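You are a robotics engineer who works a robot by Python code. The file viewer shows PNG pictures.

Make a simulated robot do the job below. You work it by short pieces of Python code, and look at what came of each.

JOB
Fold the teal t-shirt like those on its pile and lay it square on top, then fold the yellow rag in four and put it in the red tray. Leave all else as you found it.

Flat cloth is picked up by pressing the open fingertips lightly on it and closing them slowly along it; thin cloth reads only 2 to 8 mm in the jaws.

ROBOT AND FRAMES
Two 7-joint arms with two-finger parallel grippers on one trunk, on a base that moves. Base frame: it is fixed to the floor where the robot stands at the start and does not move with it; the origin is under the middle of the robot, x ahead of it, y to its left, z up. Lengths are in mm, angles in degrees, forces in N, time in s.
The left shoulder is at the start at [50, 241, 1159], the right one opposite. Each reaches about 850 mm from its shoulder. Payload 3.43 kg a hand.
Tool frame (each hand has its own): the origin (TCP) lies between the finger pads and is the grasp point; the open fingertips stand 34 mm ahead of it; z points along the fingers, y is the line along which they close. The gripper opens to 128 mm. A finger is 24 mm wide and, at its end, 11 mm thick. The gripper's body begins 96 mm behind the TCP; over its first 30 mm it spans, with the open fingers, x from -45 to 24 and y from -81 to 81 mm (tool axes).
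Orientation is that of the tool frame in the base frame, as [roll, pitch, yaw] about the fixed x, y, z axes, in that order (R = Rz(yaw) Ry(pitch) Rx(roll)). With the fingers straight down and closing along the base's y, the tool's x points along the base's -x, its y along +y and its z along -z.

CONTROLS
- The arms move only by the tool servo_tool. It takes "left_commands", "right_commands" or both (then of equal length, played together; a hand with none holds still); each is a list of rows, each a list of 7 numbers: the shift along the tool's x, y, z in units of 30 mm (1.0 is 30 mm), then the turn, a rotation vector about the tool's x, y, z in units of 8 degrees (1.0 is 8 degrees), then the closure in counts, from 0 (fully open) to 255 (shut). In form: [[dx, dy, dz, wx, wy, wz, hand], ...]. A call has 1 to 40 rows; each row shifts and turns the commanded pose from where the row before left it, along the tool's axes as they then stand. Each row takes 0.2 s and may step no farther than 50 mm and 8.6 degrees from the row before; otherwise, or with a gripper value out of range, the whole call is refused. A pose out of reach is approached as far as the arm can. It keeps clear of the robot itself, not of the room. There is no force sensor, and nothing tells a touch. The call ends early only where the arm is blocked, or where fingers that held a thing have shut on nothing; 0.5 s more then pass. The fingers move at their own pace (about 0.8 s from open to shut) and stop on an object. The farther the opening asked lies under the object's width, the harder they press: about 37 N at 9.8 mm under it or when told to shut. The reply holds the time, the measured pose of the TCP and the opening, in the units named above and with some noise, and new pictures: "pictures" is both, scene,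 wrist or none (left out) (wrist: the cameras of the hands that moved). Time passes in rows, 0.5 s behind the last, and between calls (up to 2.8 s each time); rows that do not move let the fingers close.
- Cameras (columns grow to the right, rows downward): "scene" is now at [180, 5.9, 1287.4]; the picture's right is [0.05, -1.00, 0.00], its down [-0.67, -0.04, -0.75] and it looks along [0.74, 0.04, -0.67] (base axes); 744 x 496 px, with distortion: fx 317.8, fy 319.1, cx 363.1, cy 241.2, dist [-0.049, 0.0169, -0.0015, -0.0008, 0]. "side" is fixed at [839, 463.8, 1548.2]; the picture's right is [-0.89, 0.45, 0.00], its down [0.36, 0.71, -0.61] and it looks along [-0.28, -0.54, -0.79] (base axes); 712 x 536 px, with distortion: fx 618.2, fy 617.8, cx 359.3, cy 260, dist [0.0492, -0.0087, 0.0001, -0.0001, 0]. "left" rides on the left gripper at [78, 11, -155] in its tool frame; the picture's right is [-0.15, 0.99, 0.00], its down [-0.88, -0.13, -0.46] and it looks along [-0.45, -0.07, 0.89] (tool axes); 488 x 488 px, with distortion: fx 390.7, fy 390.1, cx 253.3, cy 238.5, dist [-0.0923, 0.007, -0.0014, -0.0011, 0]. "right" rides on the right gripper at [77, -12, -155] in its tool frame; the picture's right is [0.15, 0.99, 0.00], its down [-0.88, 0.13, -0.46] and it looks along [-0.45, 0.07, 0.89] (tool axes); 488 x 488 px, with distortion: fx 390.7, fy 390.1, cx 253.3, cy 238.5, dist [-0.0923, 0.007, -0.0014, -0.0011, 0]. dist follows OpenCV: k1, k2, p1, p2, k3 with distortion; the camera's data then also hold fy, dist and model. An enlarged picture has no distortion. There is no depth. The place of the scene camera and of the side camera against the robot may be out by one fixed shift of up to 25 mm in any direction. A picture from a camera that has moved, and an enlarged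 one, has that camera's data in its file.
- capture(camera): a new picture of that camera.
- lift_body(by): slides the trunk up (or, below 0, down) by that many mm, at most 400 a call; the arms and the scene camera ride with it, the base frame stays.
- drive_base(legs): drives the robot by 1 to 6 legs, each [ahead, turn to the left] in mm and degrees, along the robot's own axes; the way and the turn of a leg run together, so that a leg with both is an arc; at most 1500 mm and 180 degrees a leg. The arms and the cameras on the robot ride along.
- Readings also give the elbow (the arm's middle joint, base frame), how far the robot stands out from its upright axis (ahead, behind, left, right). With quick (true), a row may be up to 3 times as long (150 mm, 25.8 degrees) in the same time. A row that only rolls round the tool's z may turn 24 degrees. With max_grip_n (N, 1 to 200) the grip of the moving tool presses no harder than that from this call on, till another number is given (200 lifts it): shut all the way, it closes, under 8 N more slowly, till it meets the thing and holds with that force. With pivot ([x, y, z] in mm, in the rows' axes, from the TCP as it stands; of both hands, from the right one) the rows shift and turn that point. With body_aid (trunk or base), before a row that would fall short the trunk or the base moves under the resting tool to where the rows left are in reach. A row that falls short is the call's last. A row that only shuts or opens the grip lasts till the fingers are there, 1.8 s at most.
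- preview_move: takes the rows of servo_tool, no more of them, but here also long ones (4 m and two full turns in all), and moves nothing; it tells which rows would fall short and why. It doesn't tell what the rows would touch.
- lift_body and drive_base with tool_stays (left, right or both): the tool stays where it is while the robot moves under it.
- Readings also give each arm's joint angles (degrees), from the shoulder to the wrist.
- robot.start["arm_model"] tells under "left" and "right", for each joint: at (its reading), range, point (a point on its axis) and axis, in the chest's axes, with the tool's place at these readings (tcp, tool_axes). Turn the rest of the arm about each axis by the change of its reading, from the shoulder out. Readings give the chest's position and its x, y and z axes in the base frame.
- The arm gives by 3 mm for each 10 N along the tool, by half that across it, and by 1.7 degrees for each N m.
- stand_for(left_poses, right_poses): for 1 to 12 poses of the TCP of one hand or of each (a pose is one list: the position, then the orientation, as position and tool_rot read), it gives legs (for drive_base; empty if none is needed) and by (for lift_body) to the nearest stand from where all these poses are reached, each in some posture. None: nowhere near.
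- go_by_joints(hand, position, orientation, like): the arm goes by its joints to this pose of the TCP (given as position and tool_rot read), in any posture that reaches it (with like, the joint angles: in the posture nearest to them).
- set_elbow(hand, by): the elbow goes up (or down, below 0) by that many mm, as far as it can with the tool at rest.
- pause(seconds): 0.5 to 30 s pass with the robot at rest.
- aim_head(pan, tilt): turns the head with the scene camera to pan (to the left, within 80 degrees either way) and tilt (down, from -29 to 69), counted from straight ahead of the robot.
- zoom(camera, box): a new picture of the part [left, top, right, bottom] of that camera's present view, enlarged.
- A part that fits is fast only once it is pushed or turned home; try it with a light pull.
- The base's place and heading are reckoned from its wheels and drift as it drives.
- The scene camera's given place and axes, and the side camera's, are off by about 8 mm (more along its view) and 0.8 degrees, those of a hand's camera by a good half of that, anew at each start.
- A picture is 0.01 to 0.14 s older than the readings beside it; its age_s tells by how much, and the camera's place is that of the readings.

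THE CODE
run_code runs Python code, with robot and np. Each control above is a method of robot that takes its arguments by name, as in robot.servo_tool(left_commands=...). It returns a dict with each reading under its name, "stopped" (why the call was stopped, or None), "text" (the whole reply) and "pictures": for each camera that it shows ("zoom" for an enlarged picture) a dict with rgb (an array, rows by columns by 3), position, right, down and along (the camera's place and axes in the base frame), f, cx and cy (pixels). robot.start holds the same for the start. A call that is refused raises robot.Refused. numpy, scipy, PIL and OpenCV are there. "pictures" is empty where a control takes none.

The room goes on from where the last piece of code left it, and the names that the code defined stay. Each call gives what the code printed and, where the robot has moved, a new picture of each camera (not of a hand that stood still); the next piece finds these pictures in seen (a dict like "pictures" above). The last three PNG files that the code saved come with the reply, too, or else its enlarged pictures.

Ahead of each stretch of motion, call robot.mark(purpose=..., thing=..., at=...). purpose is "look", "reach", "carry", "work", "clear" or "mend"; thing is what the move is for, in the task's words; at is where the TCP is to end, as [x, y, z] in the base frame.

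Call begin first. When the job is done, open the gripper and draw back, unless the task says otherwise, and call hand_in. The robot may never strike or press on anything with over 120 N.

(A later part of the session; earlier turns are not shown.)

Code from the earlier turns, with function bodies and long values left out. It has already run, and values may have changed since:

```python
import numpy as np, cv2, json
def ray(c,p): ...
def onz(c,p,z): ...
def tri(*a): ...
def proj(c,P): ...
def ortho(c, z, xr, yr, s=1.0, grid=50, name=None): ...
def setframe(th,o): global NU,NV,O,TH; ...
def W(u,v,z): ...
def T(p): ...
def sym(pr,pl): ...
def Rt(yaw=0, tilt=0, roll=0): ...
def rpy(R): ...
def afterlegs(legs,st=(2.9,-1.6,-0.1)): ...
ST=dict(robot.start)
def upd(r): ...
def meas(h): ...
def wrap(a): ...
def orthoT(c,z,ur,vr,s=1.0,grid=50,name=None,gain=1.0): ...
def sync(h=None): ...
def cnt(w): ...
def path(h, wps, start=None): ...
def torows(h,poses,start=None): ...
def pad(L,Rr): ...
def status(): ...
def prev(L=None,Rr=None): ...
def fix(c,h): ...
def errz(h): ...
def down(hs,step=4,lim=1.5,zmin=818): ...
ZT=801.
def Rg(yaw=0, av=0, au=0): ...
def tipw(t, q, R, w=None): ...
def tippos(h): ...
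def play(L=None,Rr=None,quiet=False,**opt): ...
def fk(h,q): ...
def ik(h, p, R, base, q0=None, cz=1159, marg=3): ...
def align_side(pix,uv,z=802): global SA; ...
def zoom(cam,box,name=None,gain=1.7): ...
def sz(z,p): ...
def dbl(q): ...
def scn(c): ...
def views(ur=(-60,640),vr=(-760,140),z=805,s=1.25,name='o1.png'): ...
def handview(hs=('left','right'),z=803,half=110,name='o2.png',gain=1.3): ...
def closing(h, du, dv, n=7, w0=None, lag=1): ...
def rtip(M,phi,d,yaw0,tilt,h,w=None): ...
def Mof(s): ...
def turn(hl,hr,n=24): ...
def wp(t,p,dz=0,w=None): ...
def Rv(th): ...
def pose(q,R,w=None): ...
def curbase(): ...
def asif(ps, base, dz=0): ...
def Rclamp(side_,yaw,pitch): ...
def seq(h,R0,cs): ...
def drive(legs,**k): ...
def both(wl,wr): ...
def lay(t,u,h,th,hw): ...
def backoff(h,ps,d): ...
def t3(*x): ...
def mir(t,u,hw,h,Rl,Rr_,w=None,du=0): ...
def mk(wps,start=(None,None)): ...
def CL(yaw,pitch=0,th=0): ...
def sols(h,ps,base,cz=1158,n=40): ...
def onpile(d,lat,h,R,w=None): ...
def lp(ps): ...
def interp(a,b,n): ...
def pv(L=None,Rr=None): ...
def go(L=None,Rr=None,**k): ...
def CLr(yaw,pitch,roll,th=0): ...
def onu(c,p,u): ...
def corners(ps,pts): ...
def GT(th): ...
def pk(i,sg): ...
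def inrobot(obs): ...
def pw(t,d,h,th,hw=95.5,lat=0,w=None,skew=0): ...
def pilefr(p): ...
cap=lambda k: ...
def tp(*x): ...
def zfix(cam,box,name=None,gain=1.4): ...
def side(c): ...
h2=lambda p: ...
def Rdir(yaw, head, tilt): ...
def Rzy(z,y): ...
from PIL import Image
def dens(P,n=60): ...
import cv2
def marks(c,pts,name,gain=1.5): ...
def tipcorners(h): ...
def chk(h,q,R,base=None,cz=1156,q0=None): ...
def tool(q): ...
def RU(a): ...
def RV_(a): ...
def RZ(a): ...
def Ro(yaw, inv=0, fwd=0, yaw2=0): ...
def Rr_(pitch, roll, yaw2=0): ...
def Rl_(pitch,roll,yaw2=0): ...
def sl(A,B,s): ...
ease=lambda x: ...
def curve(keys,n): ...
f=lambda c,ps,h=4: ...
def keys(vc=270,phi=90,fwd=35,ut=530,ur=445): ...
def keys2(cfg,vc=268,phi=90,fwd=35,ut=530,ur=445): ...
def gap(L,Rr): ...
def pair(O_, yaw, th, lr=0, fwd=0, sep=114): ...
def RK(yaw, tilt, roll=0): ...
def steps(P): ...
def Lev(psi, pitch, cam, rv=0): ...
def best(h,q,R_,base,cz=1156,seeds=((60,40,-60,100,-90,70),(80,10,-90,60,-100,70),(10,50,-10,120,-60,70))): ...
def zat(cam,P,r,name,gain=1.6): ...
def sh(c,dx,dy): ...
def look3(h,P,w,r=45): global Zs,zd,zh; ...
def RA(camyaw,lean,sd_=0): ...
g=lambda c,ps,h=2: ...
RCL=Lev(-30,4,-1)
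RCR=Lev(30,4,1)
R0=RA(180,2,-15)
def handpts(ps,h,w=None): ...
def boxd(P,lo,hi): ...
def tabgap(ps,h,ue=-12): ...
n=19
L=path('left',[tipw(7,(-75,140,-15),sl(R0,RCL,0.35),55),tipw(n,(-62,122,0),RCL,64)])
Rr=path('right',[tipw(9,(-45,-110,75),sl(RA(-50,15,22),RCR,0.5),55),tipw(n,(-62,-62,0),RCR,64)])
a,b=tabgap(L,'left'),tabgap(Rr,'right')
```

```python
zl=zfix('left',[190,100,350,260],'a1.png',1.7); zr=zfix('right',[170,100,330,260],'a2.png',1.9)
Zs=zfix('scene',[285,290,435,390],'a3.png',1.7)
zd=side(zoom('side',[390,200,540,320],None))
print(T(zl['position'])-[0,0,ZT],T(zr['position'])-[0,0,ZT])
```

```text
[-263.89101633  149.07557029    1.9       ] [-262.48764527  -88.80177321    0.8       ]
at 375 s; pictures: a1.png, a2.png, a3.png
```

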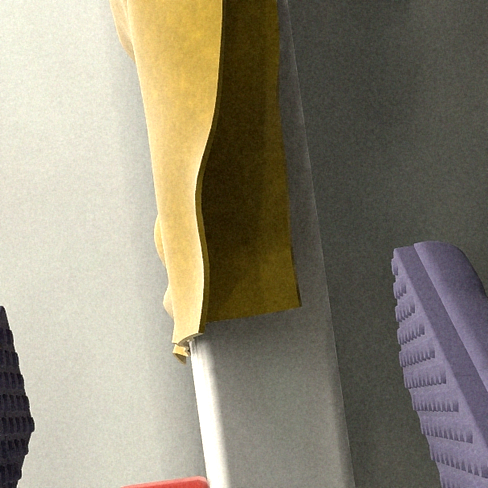

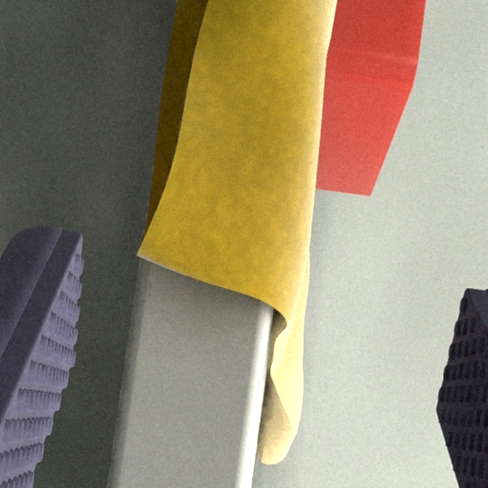

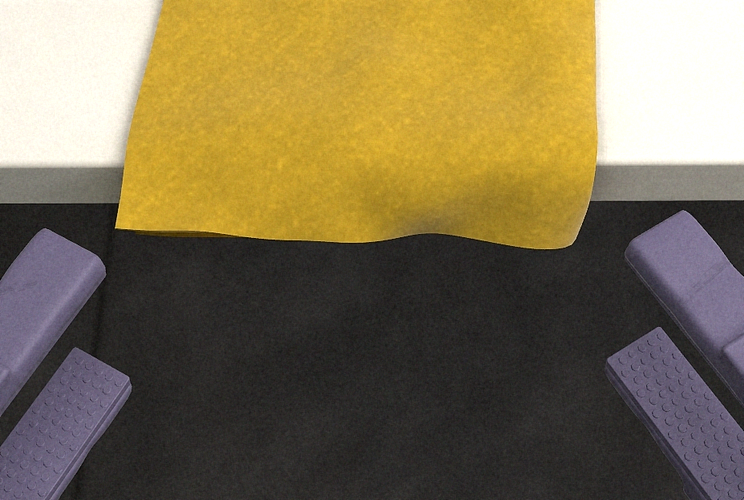

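```python
obs={'left':[(76,347),(131,380)],'right':[(659,327),(607,360)]}
off=[]
for h in ('left','right'):
    p,R=meas(h); w=64.8 if h=='left' else 63.2
    sy=-1 if (R[:,1][2]>0) else 1
    pts=[p+R@np.array([sx,sy*w/2,34]) for sx in (-12,12)]
    pr=[proj(Zs,q).ravel() for q in pts]; print(h,[ (T(q)-[0,0,ZT]).round() for q in pts],np.round(pr),obs[h])
    off.append(np.mean(obs[h],0)-np.mean(pr,0))
off=np.mean(off,0); print('off',off); C=sh(Zs,*off)
print('table top edge',g(C,[(30,166),(110,166),(620,163),(720,162)],0))
print('table bottom edge h-25',g(C,[(30,203),(700,200)],-25),'h-30',g(C,[(30,203),(700,200)],-30))
print('top corner',t3((zl,(200,333)),(C,(116,228))))
print('bottom corner',t3((zl,(300,306)),(C,(125,231))))
print('closed corner',t3((zr,(138,255)),(C,(574,243))))
print('cross right',t3((zr,(272,305)),(C,(597,165))),'cross left',t3((zl,(190,337)),(C,(124,166))))
```

```text
left [array([-57., 133., -34.]), array([-69., 112., -33.])] [[ 65. 332.]
 [122. 365.]] [(76, 347), (131, 380)]
right [array([-56., -72., -33.]), array([-68., -52., -32.])] [[665. 324.]
 [608. 357.]] [(659, 327), (607, 360)]
off [3.48460501 8.99214668]
table top edge [[-10.0, 147.6], [-10.2, 119.8], [-10.0, -57.6], [-9.8, -92.5]]
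table bottom edge h-25 [[-10.1, 151.7], [-10.2, -89.0]] h-30 [[-7.3, 153.0], [-7.4, -90.1]]
top corner (array([-33., 116.,   0.]), [0.8, 0.8])
bottom corner (array([-24., 114., -21.]), [1.7, 1.7])
closed corner (array([-23., -45., -30.]), [2.3, 2.3])
cross right (array([-10., -51.,  -1.]), [1.2, 1.2]) cross left (array([-12., 114.,   2.]), [0.3, 0.3])
at 375 s; pictures: none, as the robot has not moved
```

```python
RCL2=Lev(-25,3,-1); RCR2=Lev(25,3,1)
L=path('left',[tipw(2,(-42,110,-5),sl(RCL,RCL2,.6),56),tipw(5,(-19,99,-5),RCL2,56),tipw(6,(-20,99,4),RCL2,56),tipw(7,(-23,99,12),RCL2,56),tipw(8,(-25,99,19),RCL2,56),tipw(10,(-26,99,27),RCL2,56),tipw(12,(-19,99,27),RCL2,56)])
Rr=path('right',[tipw(2,(-44,-46,-10),sl(RCR,RCR2,.6),58),tipw(5,(-19.5,-33,-11),RCR2,58),tipw(6,(-21,-33,0),RCR2,58),tipw(7,(-26,-33,9),RCR2,58),tipw(8,(-30,-33,17),RCR2,58),tipw(10,(-32,-33,28),RCR2,58),tipw(12,(-19.5,-33,28),RCR2,58)])
print(tabgap(L,'left',-10),tabgap(Rr,'right',-10),gap(L,Rr))
robot.mark(purpose='reach',thing='yellow rag',at=list(map(float,W(-50,113,ZT+29))))
go(L,Rr)
zl=zfix('left',[220,110,400,290],'a1.png',1.8); zr=zfix('right',[120,110,300,290],'a2.png',2.0)
Zs=zfix('scene',[285,280,435,380],'a3.png',1.7)
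```

```text
[41, 29, 20, 13, 10, 6, 9, 11, 12, 12, 9, 5] [43, 33, 25, 18, 16, 9, 12, 16, 18, 18, 12, 6] [160, 132, 117, 103, 94, 94, 94, 94, 94, 94, 94, 94]
left uvz [-48.1 113.3 827.9] err [ 1.7 -0.1 -1.7] rot err 0.4 w 55.8 q [51.5, 44.3, -122.0, 117.3, -65.2, -75.0, -148.9] elbow [-230.  464. 1004.]
right uvz [-48.1 -47.3 829.2] err [ 2.1  0.1 -1.4] rot err 0.3 w 57.3 q [43.4, 41.9, -111.4, 116.1, -65.2, -70.0, -155.2] elbow [-250. -416.  976.]
base [-460.   19.] -0.1 chest z 1157.3 t 380.3
tips [-17.3  98.9  25.1] [-17.4 -33.   26.4]
at 380 s; pictures: scene, right, left, side, a1.png, a2.png, a3.png
```

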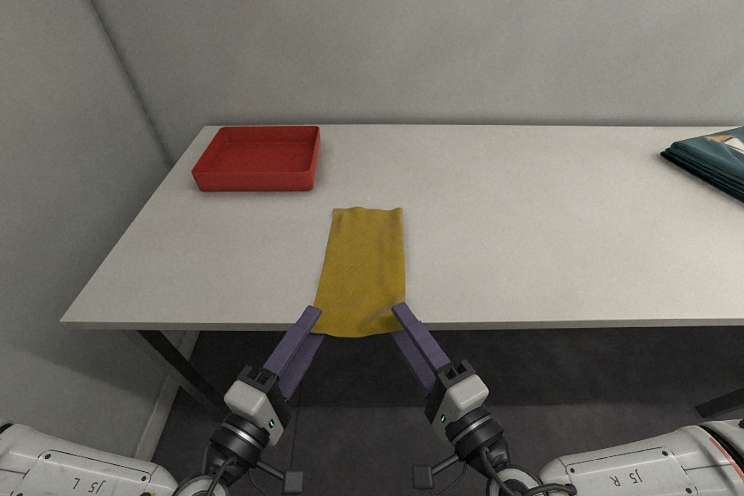

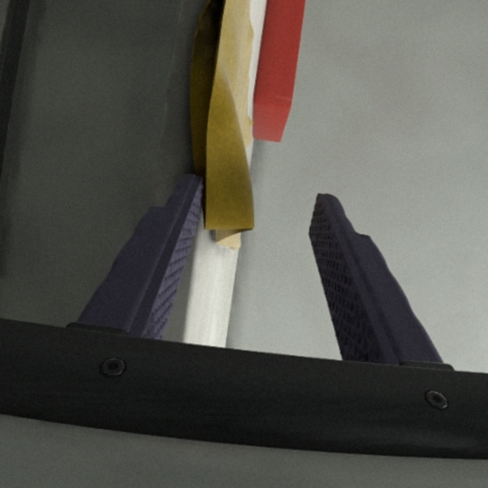

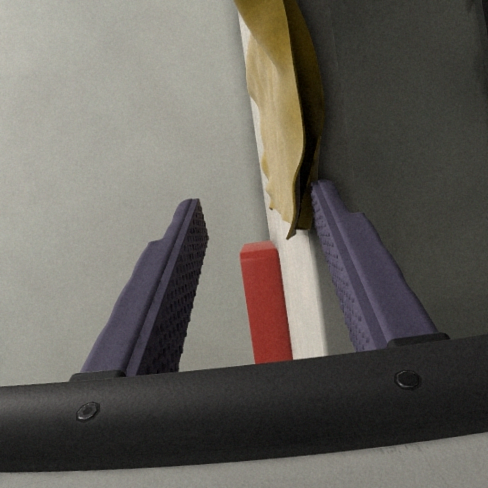

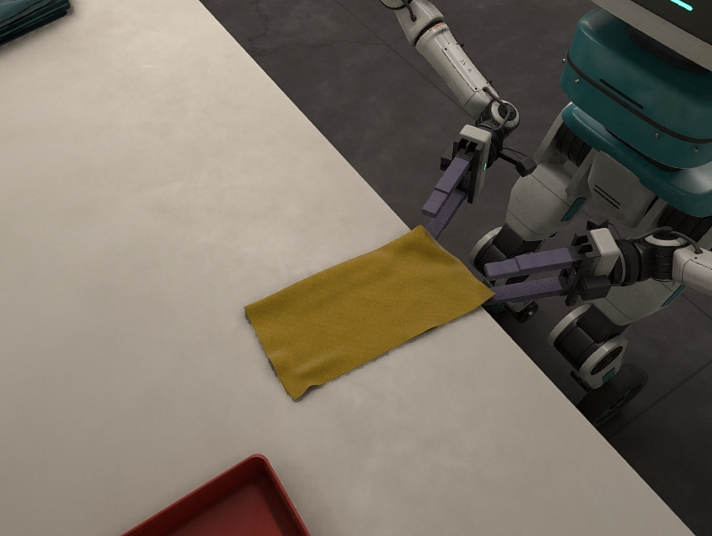

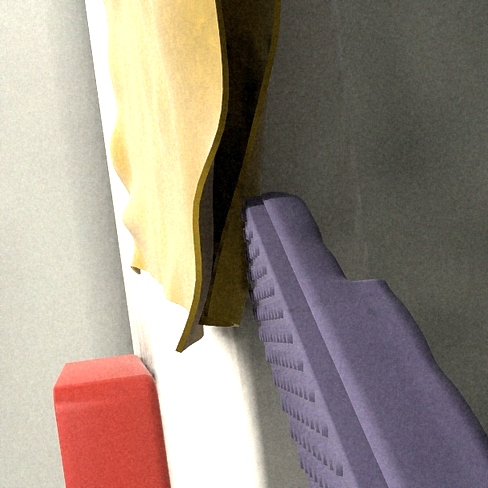

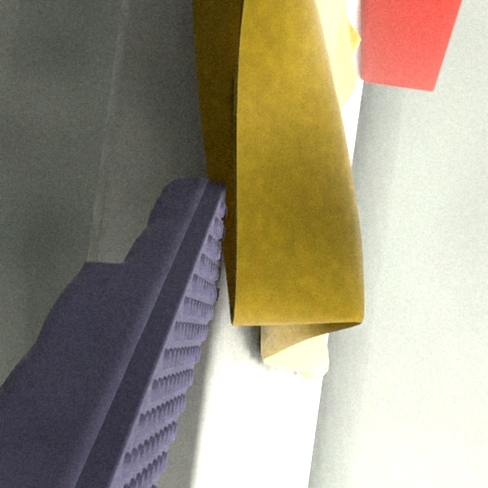

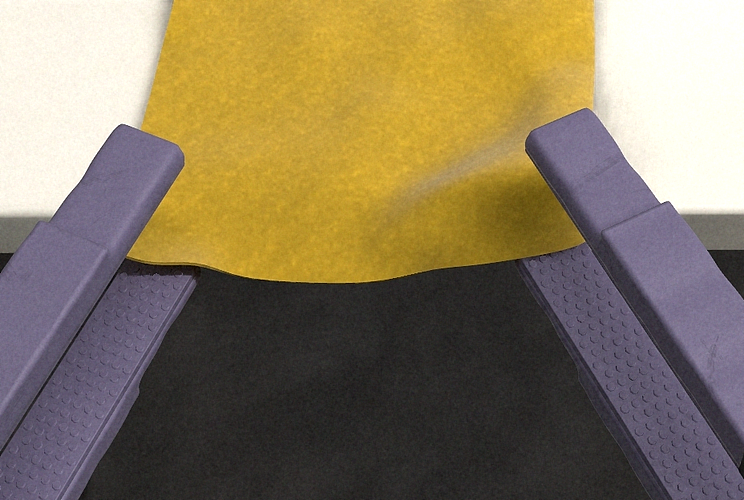

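```python
C=sh(Zs,3.5,9)
for h,w,px in [('left',55.8,[(128,258),(165,263),(198,267)]),('right',57.3,[(520,259),(550,252),(583,243)])]:
    p,R=meas(h); sy=-1 if (R[:,1][2]>0) else 1
    print(h,'tip corners',[(T(p+R@np.array([sx,sy*w/2,34]))-[0,0,ZT]).round(1) for sx in (-12,12)],'edge',g(C,px,1))
print('upper finger check',[proj(C,meas('right')[0]+meas('right')[1]@np.array([sx,(1 if meas('right')[1][2,1]>0 else -1)*(57.3/2+11),34])).round() for sx in (-12,12)])
print(t3((zr,(233,323)),(C,(590,240))))
zd=zat('side',W(-10,-40,ZT),28,'a2.png',1.7); zd3=zat('side',W(-10,105,ZT),28,'a1.png',1.7)
```

```text
left tip corners [array([-13.9, 109.8,  -3.1]), array([-24. ,  88.1,  -2.5])] edge [[-27.1, 111.3], [-29.0, 98.6], [-30.6, 87.3]]
right tip corners [array([-13.9, -43.9,  -2.4]), array([-24. , -22.2,  -1.9])] edge [[-28.2, -21.5], [-25.6, -31.9], [-22.3, -43.4]]
upper finger check [array([[598., 103.]]), array([[532., 130.]])]
(array([-21., -48.,   2.]), [1.7, 1.7])
at 380 s; pictures: a2.png, a1.png
```

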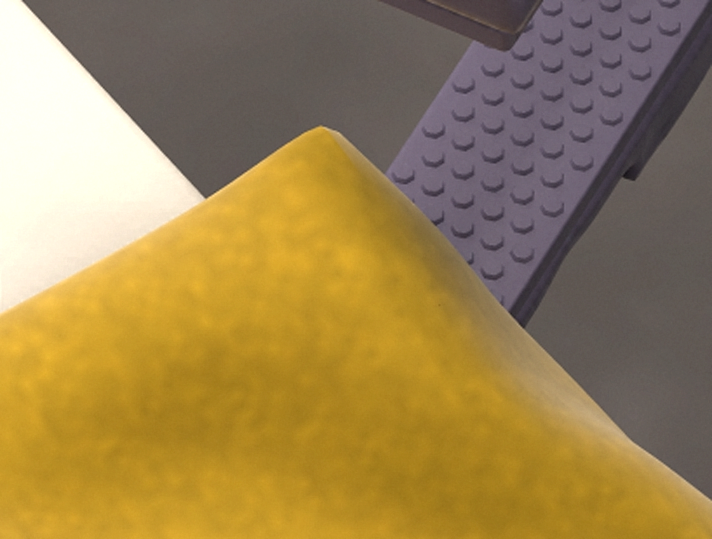

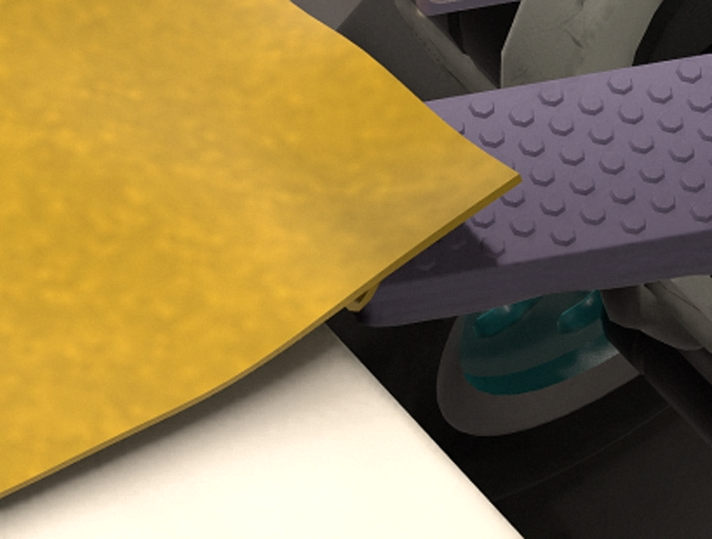

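```python
L=path('left',[tipw(2,(-21,99,27),RCL2,56),tipw(3,(-21,99,19),RCL2,38),tipw(4,(-21,99,10),RCL2,20),tipw(5,(-21,99,3),RCL2,0),tipw(7,(-22,99,4),RCL2,0),tipw(11,(-47,99,5),RCL2,0)])
Rr=path('right',[tipw(2,(-33,-33,29),RCR2,58),tipw(3,(-34,-33,20),RCR2,39),tipw(4,(-34,-33,11),RCR2,20),tipw(5,(-34,-33,3),RCR2,0),tipw(7,(-35,-33,4),RCR2,0),tipw(11,(-56,-33,5),RCR2,0)])
robot.mark(purpose='mend',thing='yellow rag',at=list(map(float,W(-78,113,ZT+7))))
go(L,Rr)
zl=zfix('left',[180,110,360,290],'a1.png',1.8); zr=zfix('right',[160,110,340,290],'a2.png',2.0)
Zs=zfix('scene',[285,290,435,390],'a3.png',1.7)
```

```text
left uvz [-76.2 113.7 806.5] err [ 1.6  0.3 -1.1] rot err 0.3 w 2.0 q [47.5, 42.6, -124.3, 115.2, -69.0, -79.0, -148.3] elbow [-238.  457.  986.]
right uvz [-84.8 -47.3 806.2] err [ 1.9  0.1 -1.4] rot err 0.2 w 1.8 q [38.8, 40.5, -114.6, 114.3, -70.7, -74.6, -154.4] elbow [-263. -411.  958.]
base [-460.   19.] -0.1 chest z 1156.5 t 383.0
tips [-45.4  99.4   3.7] [-54.  -33.    3.5]
at 383 s; pictures: scene, right, left, side, a1.png, a2.png, a3.png
```

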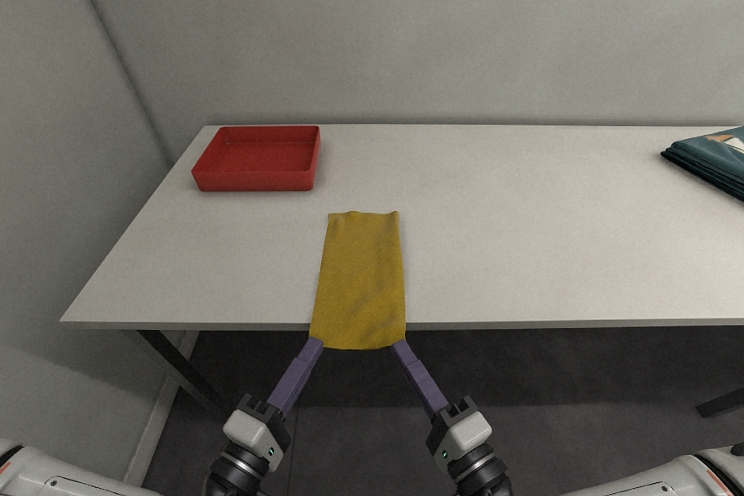

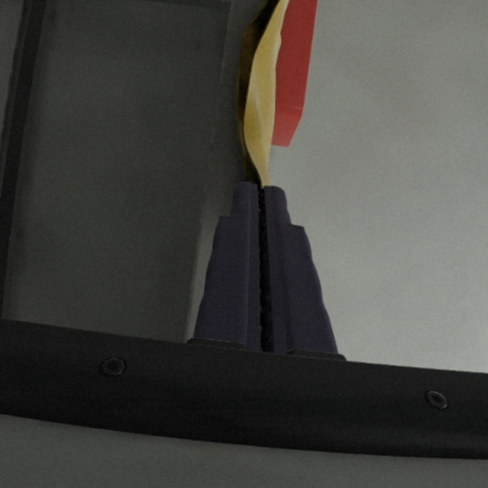

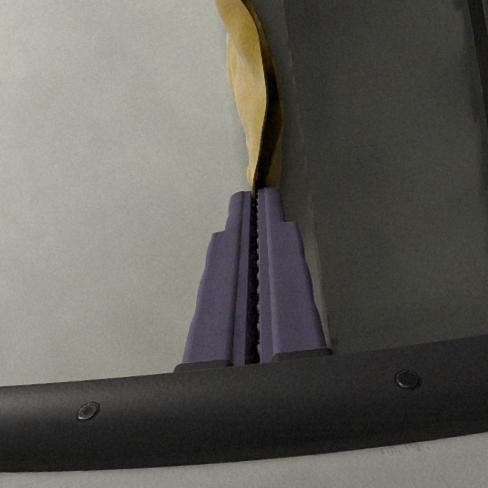

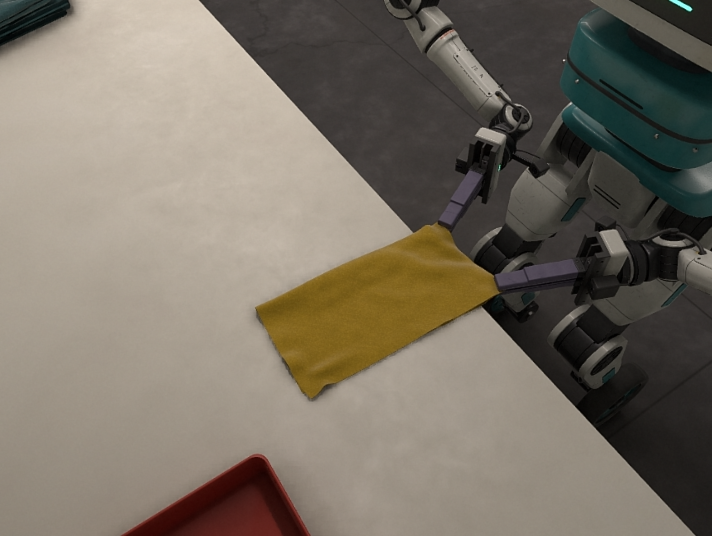

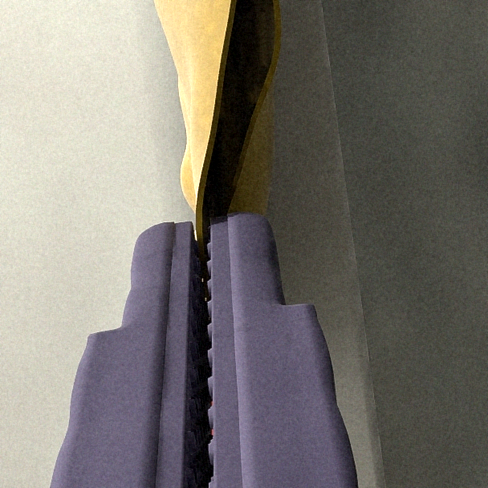

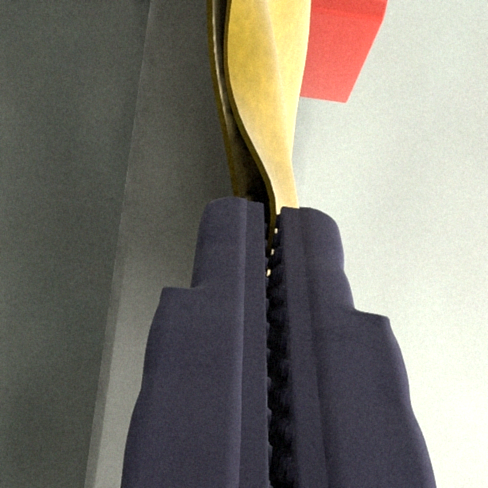

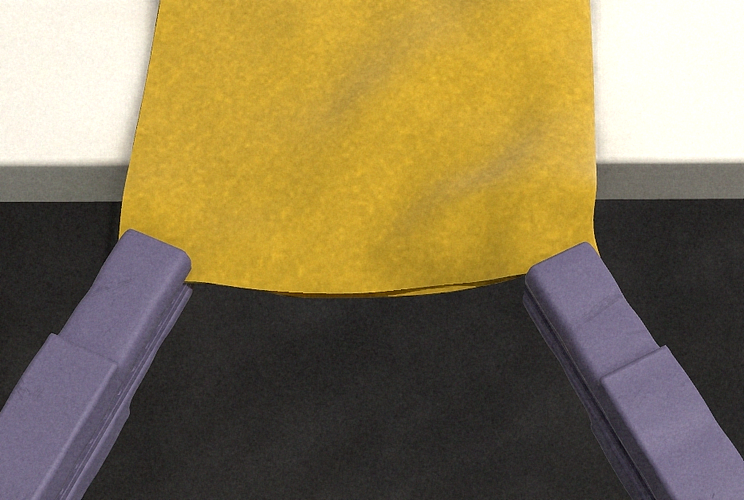

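```python
L=path('left',[tipw(1,(-47,99,5),RCL2,24),tipw(3,(-62,102,-8),RCL2,60),tipw(5,(-64,103,-22),RCL2,78)])
Rr=path('right',[tipw(1,(-56,-33,5),RCR2,24),tipw(3,(-68,-37,-8),RCR2,60),tipw(5,(-68,-38,-22),RCR2,78)])
robot.mark(purpose='mend',thing='yellow rag',at=list(map(float,W(-95,117,ZT-20))))
go(L,Rr)
zl=zfix('left',[170,90,370,290],'a1.png',1.8); zr=zfix('right',[150,90,350,290],'a2.png',2.0)
Zs=zfix('scene',[285,290,435,390],'a3.png',1.7)
```

```text
left uvz [-92.7 117.  779.2] err [ 2.1 -0.3 -1.4] rot err 0.3 w 77.7 q [43.4, 41.0, -125.1, 110.4, -72.3, -80.8, -145.7] elbow [-246.  451.  971.]
right uvz [-97.2 -52.3 779.3] err [ 1.6  0.1 -1.3] rot err 0.2 w 77.5 q [35.7, 39.3, -115.5, 109.4, -74.2, -75.8, -150.8] elbow [-272. -405.  948.]
base [-460.   19.] -0.1 chest z 1156.5 t 384.9
tips [-61.9 102.6 -23.6] [-66.4 -38.  -23.4]
at 386 s; pictures: scene, right, left, side, a1.png, a2.png, a3.png
```

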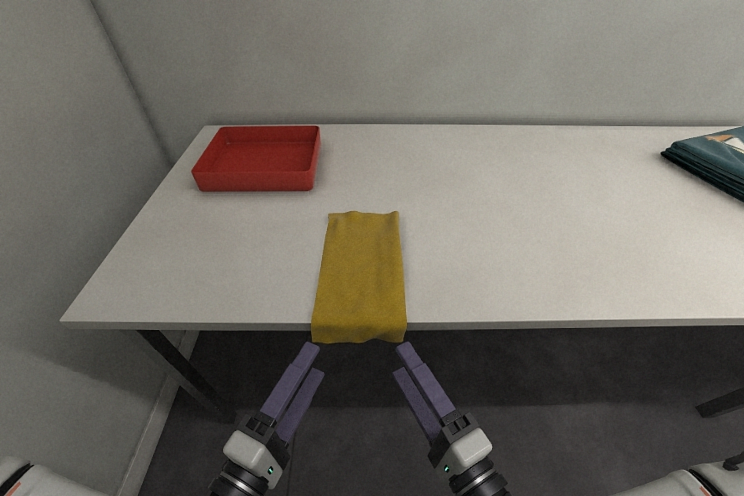

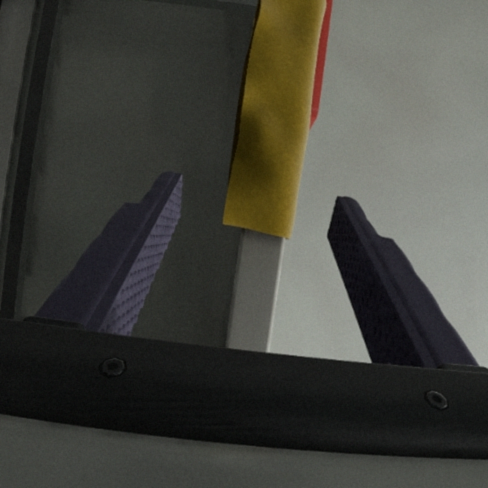

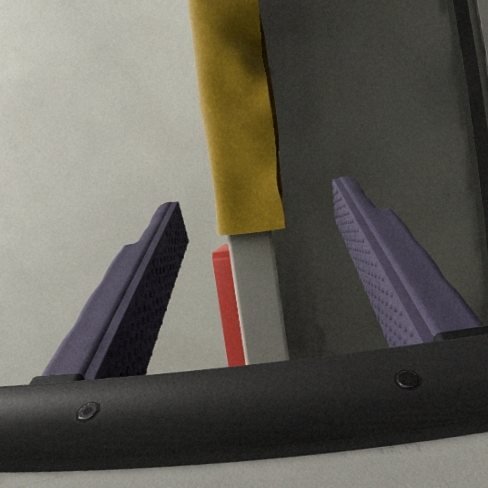

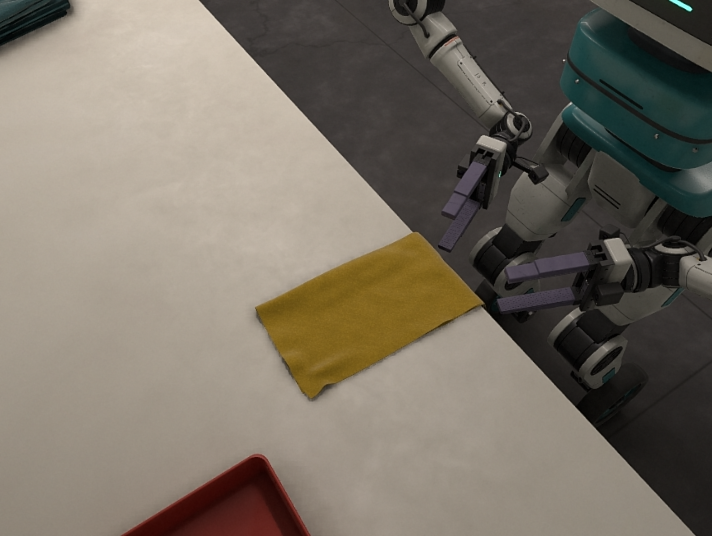

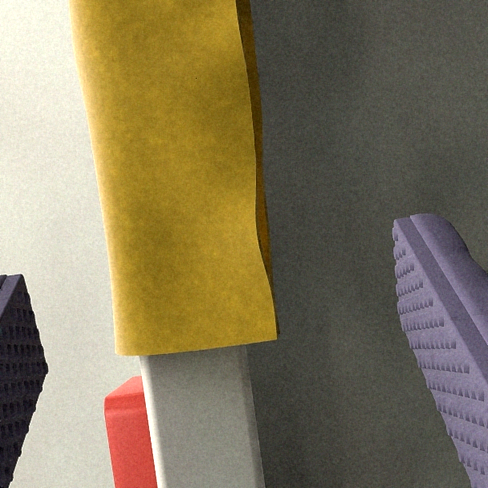

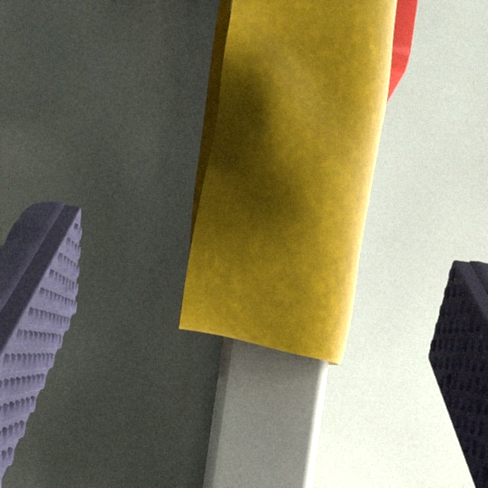

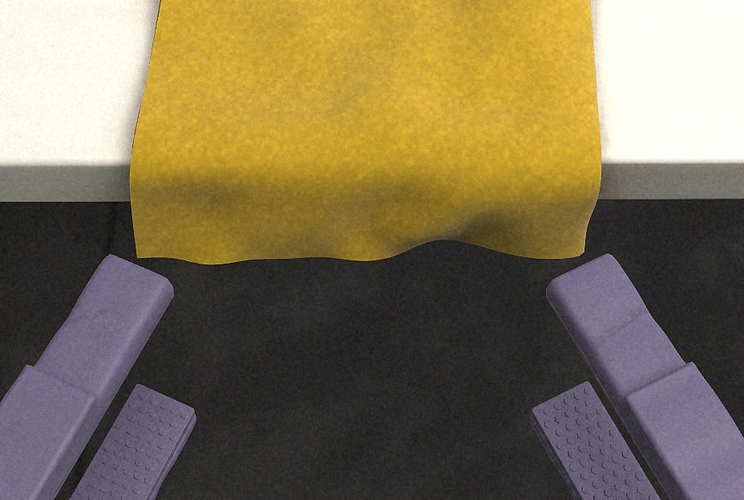

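```python
C=sh(Zs,3.5,9)
print('edge',g(C,[(30,164),(720,161)],0))
print('left corner',t3((zl,(277,340)),(C,(137,258))),'right corner',t3((zr,(179,329)),(C,(584,252))))
print('left edge pts',g(C,[(165,257),(190,262),(215,264)],-32),'right',g(C,[(560,257),(535,257),(505,252)],-35))
print('cross',t3((zl,(116,353)),(C,(131,175))),t3((zr,(338,364)),(C,(601,172))))
```

```text
edge [[-9.8, 147.4], [-10.0, -92.3]]
left corner (array([-26., 113., -37.]), [0.4, 0.4]) right corner (array([-21., -50., -43.]), [2.0, 2.0])
left edge pts [[-28.1, 102.1], [-30.1, 93.1], [-30.9, 84.2]] right [[-27.3, -37.9], [-27.3, -29.1], [-25.3, -18.5]]
cross (array([-17., 111.,   5.]), [0.2, 0.2]) (array([-14., -53.,   1.]), [2.6, 2.6])
at 386 s; pictures: none, as the robot has not moved
```

```python
KL=[(2,-32,-18),(4,-5,-17),(5,-5,-11),(6,-6,-4),(7,-15,0),(8,-23,7),(9,-28,17),(11,-31,31)]
KR=[(2,-34,-18),(4,-3,-17),(5,-3,-13),(6,-5,-8),(7,-16,-2),(8,-25,6),(9,-32,18),(11,-36,33)]
L=path('left',[tipw(t,(u,95,h),RCL2,64) for t,u,h in KL]); Rr=path('right',[tipw(t,(u,-32,h),RCR2,68) for t,u,h in KR])
print(tabgap(L,'left',-10),tabgap(Rr,'right',-10))
robot.mark(purpose='reach',thing='yellow rag',at=list(map(float,W(-62,109,ZT+33))))
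go(L,Rr)
zl=zfix('left',[220,110,420,310],'a1.png',1.8); zr=zfix('right',[100,110,300,310],'a2.png',2.0)
Zs=zfix('scene',[285,290,435,390],'a3.png',1.7)
```

```text
[38, 21, 14, 15, 18, 11, 7, 10, 15, 17, 18] [41, 23, 16, 17, 21, 17, 12, 12, 19, 22, 23]
left uvz [-59.9 109.9 832.1] err [ 1.9  0.6 -1.5] rot err 0.5 w 63.7 q [50.2, 44.4, -121.9, 119.2, -65.7, -76.2, -151.1] elbow [-234.  465. 1000.]
right uvz [-65.  -46.3 834.4] err [ 1.7  0.1 -1.2] rot err 0.3 w 67.5 q [41.9, 42.3, -112.0, 118.6, -66.5, -72.0, -157.4] elbow [-256. -418.  972.]
base [-460.   19.] -0.1 chest z 1157.1 t 388.3
tips [-29.1  95.6  29.2] [-34.2 -32.   31.7]
at 389 s; pictures: scene, right, left, side, a1.png, a2.png, a3.png
```

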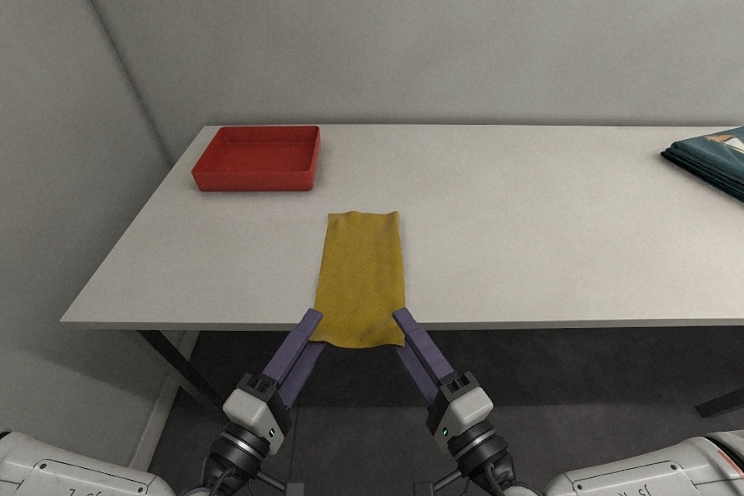

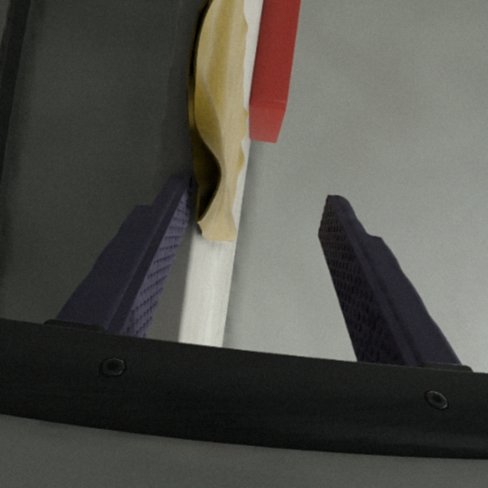

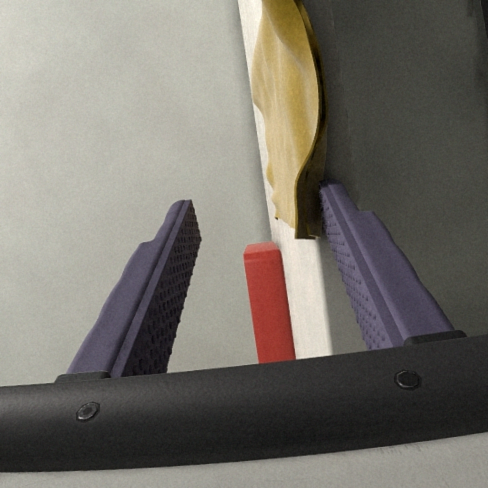

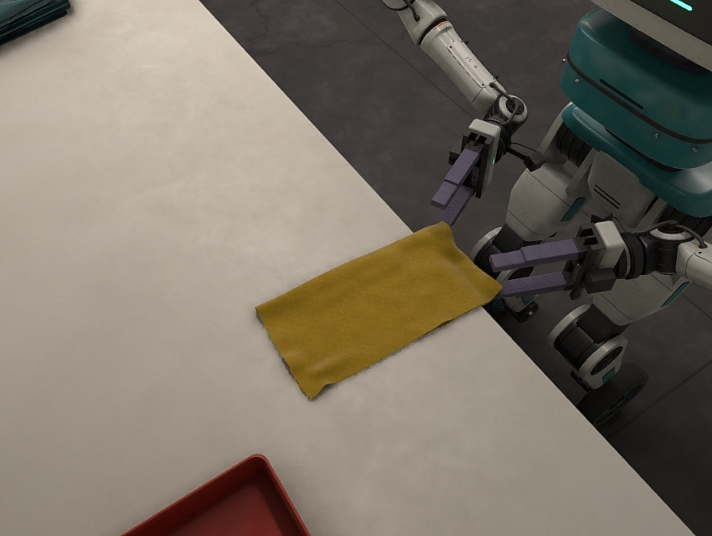

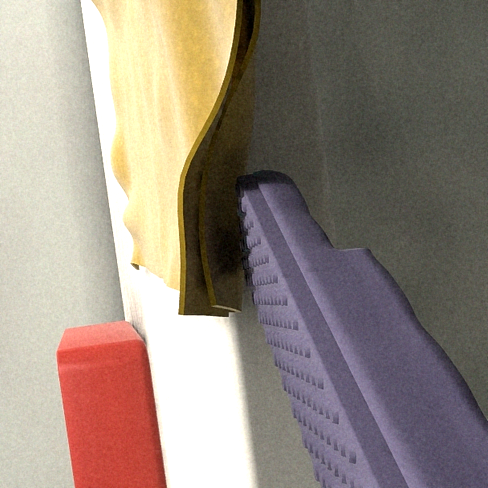

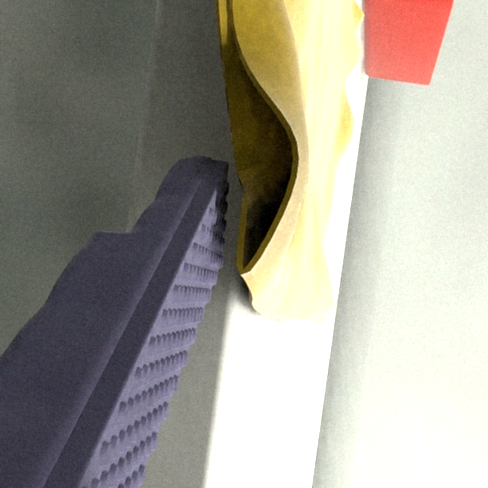

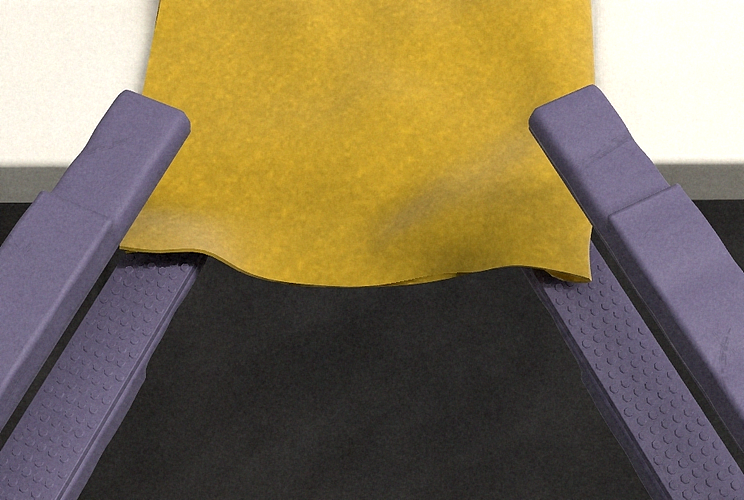

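```python
import inspect
print(curbase())
```

```text
(np.float64(-460.1069094601992), np.float64(18.6862559881946), np.float64(-0.14707771705870165))
at 389 s; pictures: none, as the robot has not moved
```

```python
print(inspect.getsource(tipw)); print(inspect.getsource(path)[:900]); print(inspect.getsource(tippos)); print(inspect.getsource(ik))
status(); print(tippos('left'),tippos('right'))
a=zfix('left',[130,50,400,320],'a1.png',1.8); b=zfix('right',[130,50,400,320],'a2.png',1.8)
c=zat('scene',W(-20,30,810),90,'a3.png',1.6)
```

```text
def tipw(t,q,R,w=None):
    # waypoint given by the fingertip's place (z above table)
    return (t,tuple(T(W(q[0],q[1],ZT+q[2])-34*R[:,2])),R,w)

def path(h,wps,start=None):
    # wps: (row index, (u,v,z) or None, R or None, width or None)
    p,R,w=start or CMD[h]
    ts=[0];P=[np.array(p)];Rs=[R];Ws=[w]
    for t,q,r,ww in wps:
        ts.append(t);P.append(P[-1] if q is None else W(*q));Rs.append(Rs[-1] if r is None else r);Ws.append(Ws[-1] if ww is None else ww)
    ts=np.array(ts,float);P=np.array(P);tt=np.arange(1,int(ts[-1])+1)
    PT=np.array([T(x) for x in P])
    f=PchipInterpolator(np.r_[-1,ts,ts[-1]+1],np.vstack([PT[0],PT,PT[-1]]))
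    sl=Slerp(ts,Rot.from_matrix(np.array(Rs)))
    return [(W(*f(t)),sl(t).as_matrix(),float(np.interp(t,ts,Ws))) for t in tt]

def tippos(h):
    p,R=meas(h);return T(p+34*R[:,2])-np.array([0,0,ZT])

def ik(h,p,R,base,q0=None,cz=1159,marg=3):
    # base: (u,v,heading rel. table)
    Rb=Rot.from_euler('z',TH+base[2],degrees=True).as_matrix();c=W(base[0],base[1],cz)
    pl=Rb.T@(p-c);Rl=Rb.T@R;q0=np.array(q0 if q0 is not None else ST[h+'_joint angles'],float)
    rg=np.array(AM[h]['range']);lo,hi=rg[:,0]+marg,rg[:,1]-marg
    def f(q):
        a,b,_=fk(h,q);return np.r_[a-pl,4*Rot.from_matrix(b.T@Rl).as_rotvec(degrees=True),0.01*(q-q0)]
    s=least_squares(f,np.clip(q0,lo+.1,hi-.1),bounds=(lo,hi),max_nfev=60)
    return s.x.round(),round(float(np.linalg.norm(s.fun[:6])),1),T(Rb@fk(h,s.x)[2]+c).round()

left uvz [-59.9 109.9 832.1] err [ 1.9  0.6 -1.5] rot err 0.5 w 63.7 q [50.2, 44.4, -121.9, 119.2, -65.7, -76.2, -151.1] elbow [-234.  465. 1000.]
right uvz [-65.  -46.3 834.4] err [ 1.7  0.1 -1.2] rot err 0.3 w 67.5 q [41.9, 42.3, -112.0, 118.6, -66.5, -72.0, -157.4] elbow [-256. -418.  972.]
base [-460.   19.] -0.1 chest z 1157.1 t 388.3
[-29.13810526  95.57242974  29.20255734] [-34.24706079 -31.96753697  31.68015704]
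at 389 s; pictures: a1.png, a2.png, a3.png
```

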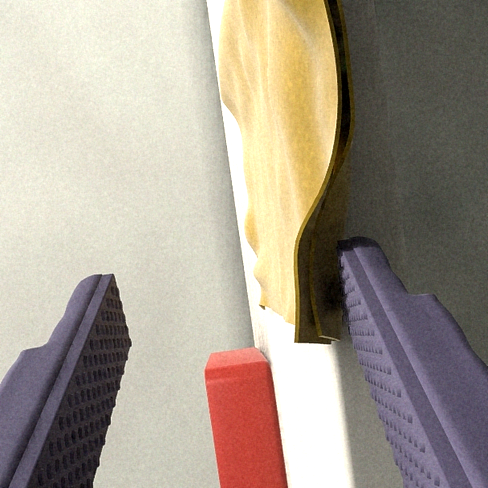

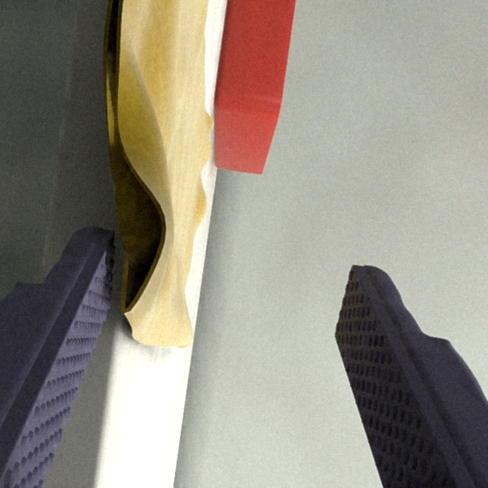

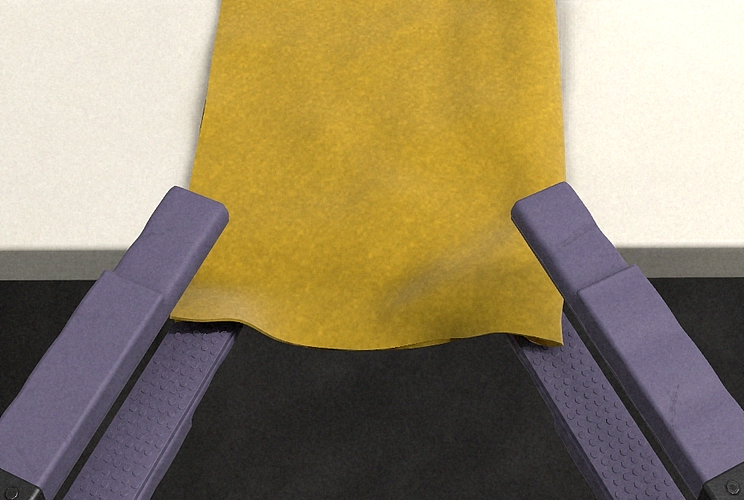

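```python
im=np.array(Image.open('a3.png').convert('RGB')).copy()
for h in ('left','right'):
    p,R=meas(h);w=ST[h+'_gripper_width']/2
    for sg in (-1,1):
        for zs in (34,24,14,4):
            q=np.array([np.array(proj(c,p+R@np.array([x,sg*w,zs]))).ravel() for x in (-12,12)])
            cv2.polylines(im,[q.astype(np.int32)],False,(255,0,0) if zs==34 else (0,255,0),1)
        q=np.array([np.array(proj(c,p+R@np.array([x,sg*(w+11),34]))).ravel() for x in (-12,12)])
        cv2.polylines(im,[q.astype(np.int32)],False,(0,0,255),1)
Image.fromarray(im).save('a3.png')
```

```text
at 389 s; pictures: a3.png
```

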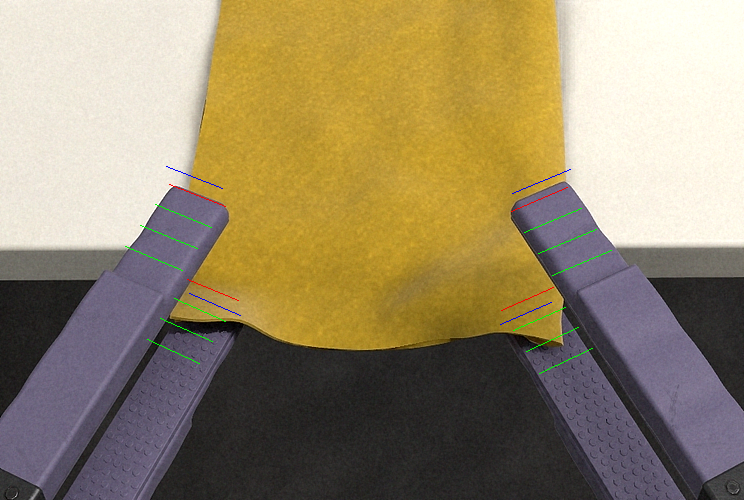

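```python
robot.mark(purpose='reach',thing='yellow rag',at=[float(x) for x in W(-60,110,ZT+3)])
def seq(u,v,R,rows): return [(W(u+du,v,ZT+h)-34*R[:,2],R,w) for du,h,w in rows]
L=seq(-31,95,RCL2,[(0,30,50),(1,25,36),(1,18,22),(2,11,10),(2,5,0),(2,3,0)])
Rr=seq(-36,-32,RCR2,[(0,32,53),(1,26,38),(1,19,23),(2,11,10),(2,5,0),(2,3,0)])
print(tabgap(L,'left',-10),tabgap(Rr,'right',-10),gap(L,Rr))
r=go(L,Rr)
a=zfix('left',[175,90,345,260],'a1.png',1.8); b=zfix('right',[175,90,345,260],'a2.png',1.8)
c=zat('scene',W(-20,30,810),70,'a3.png',1.6)
```

```text
[18, 16, 16, 15, 15, 14] [23, 22, 21, 20, 20, 19] [89, 89, 89, 89, 89, 89]
left uvz [-58.  109.8 804. ] err [ 1.8  0.4 -1.6] rot err 0.1 w 2.5 q [48.3, 41.5, -122.9, 112.6, -67.7, -77.0, -146.8] elbow [-231.  452.  988.]
right uvz [-63.1 -46.3 803.7] err [ 1.6  0.1 -1.9] rot err 0.3 w 2.6 q [40.4, 39.7, -113.4, 111.6, -69.0, -72.5, -152.6] elbow [-256. -407.  963.]
base [-460.   19.] -0.1 chest z 1158.3 t 390.6
tips [-27.3  95.4   1.3] [-32.3 -32.1   1.1]
at 391 s; pictures: scene, right, left, side, a1.png, a2.png, a3.png
```

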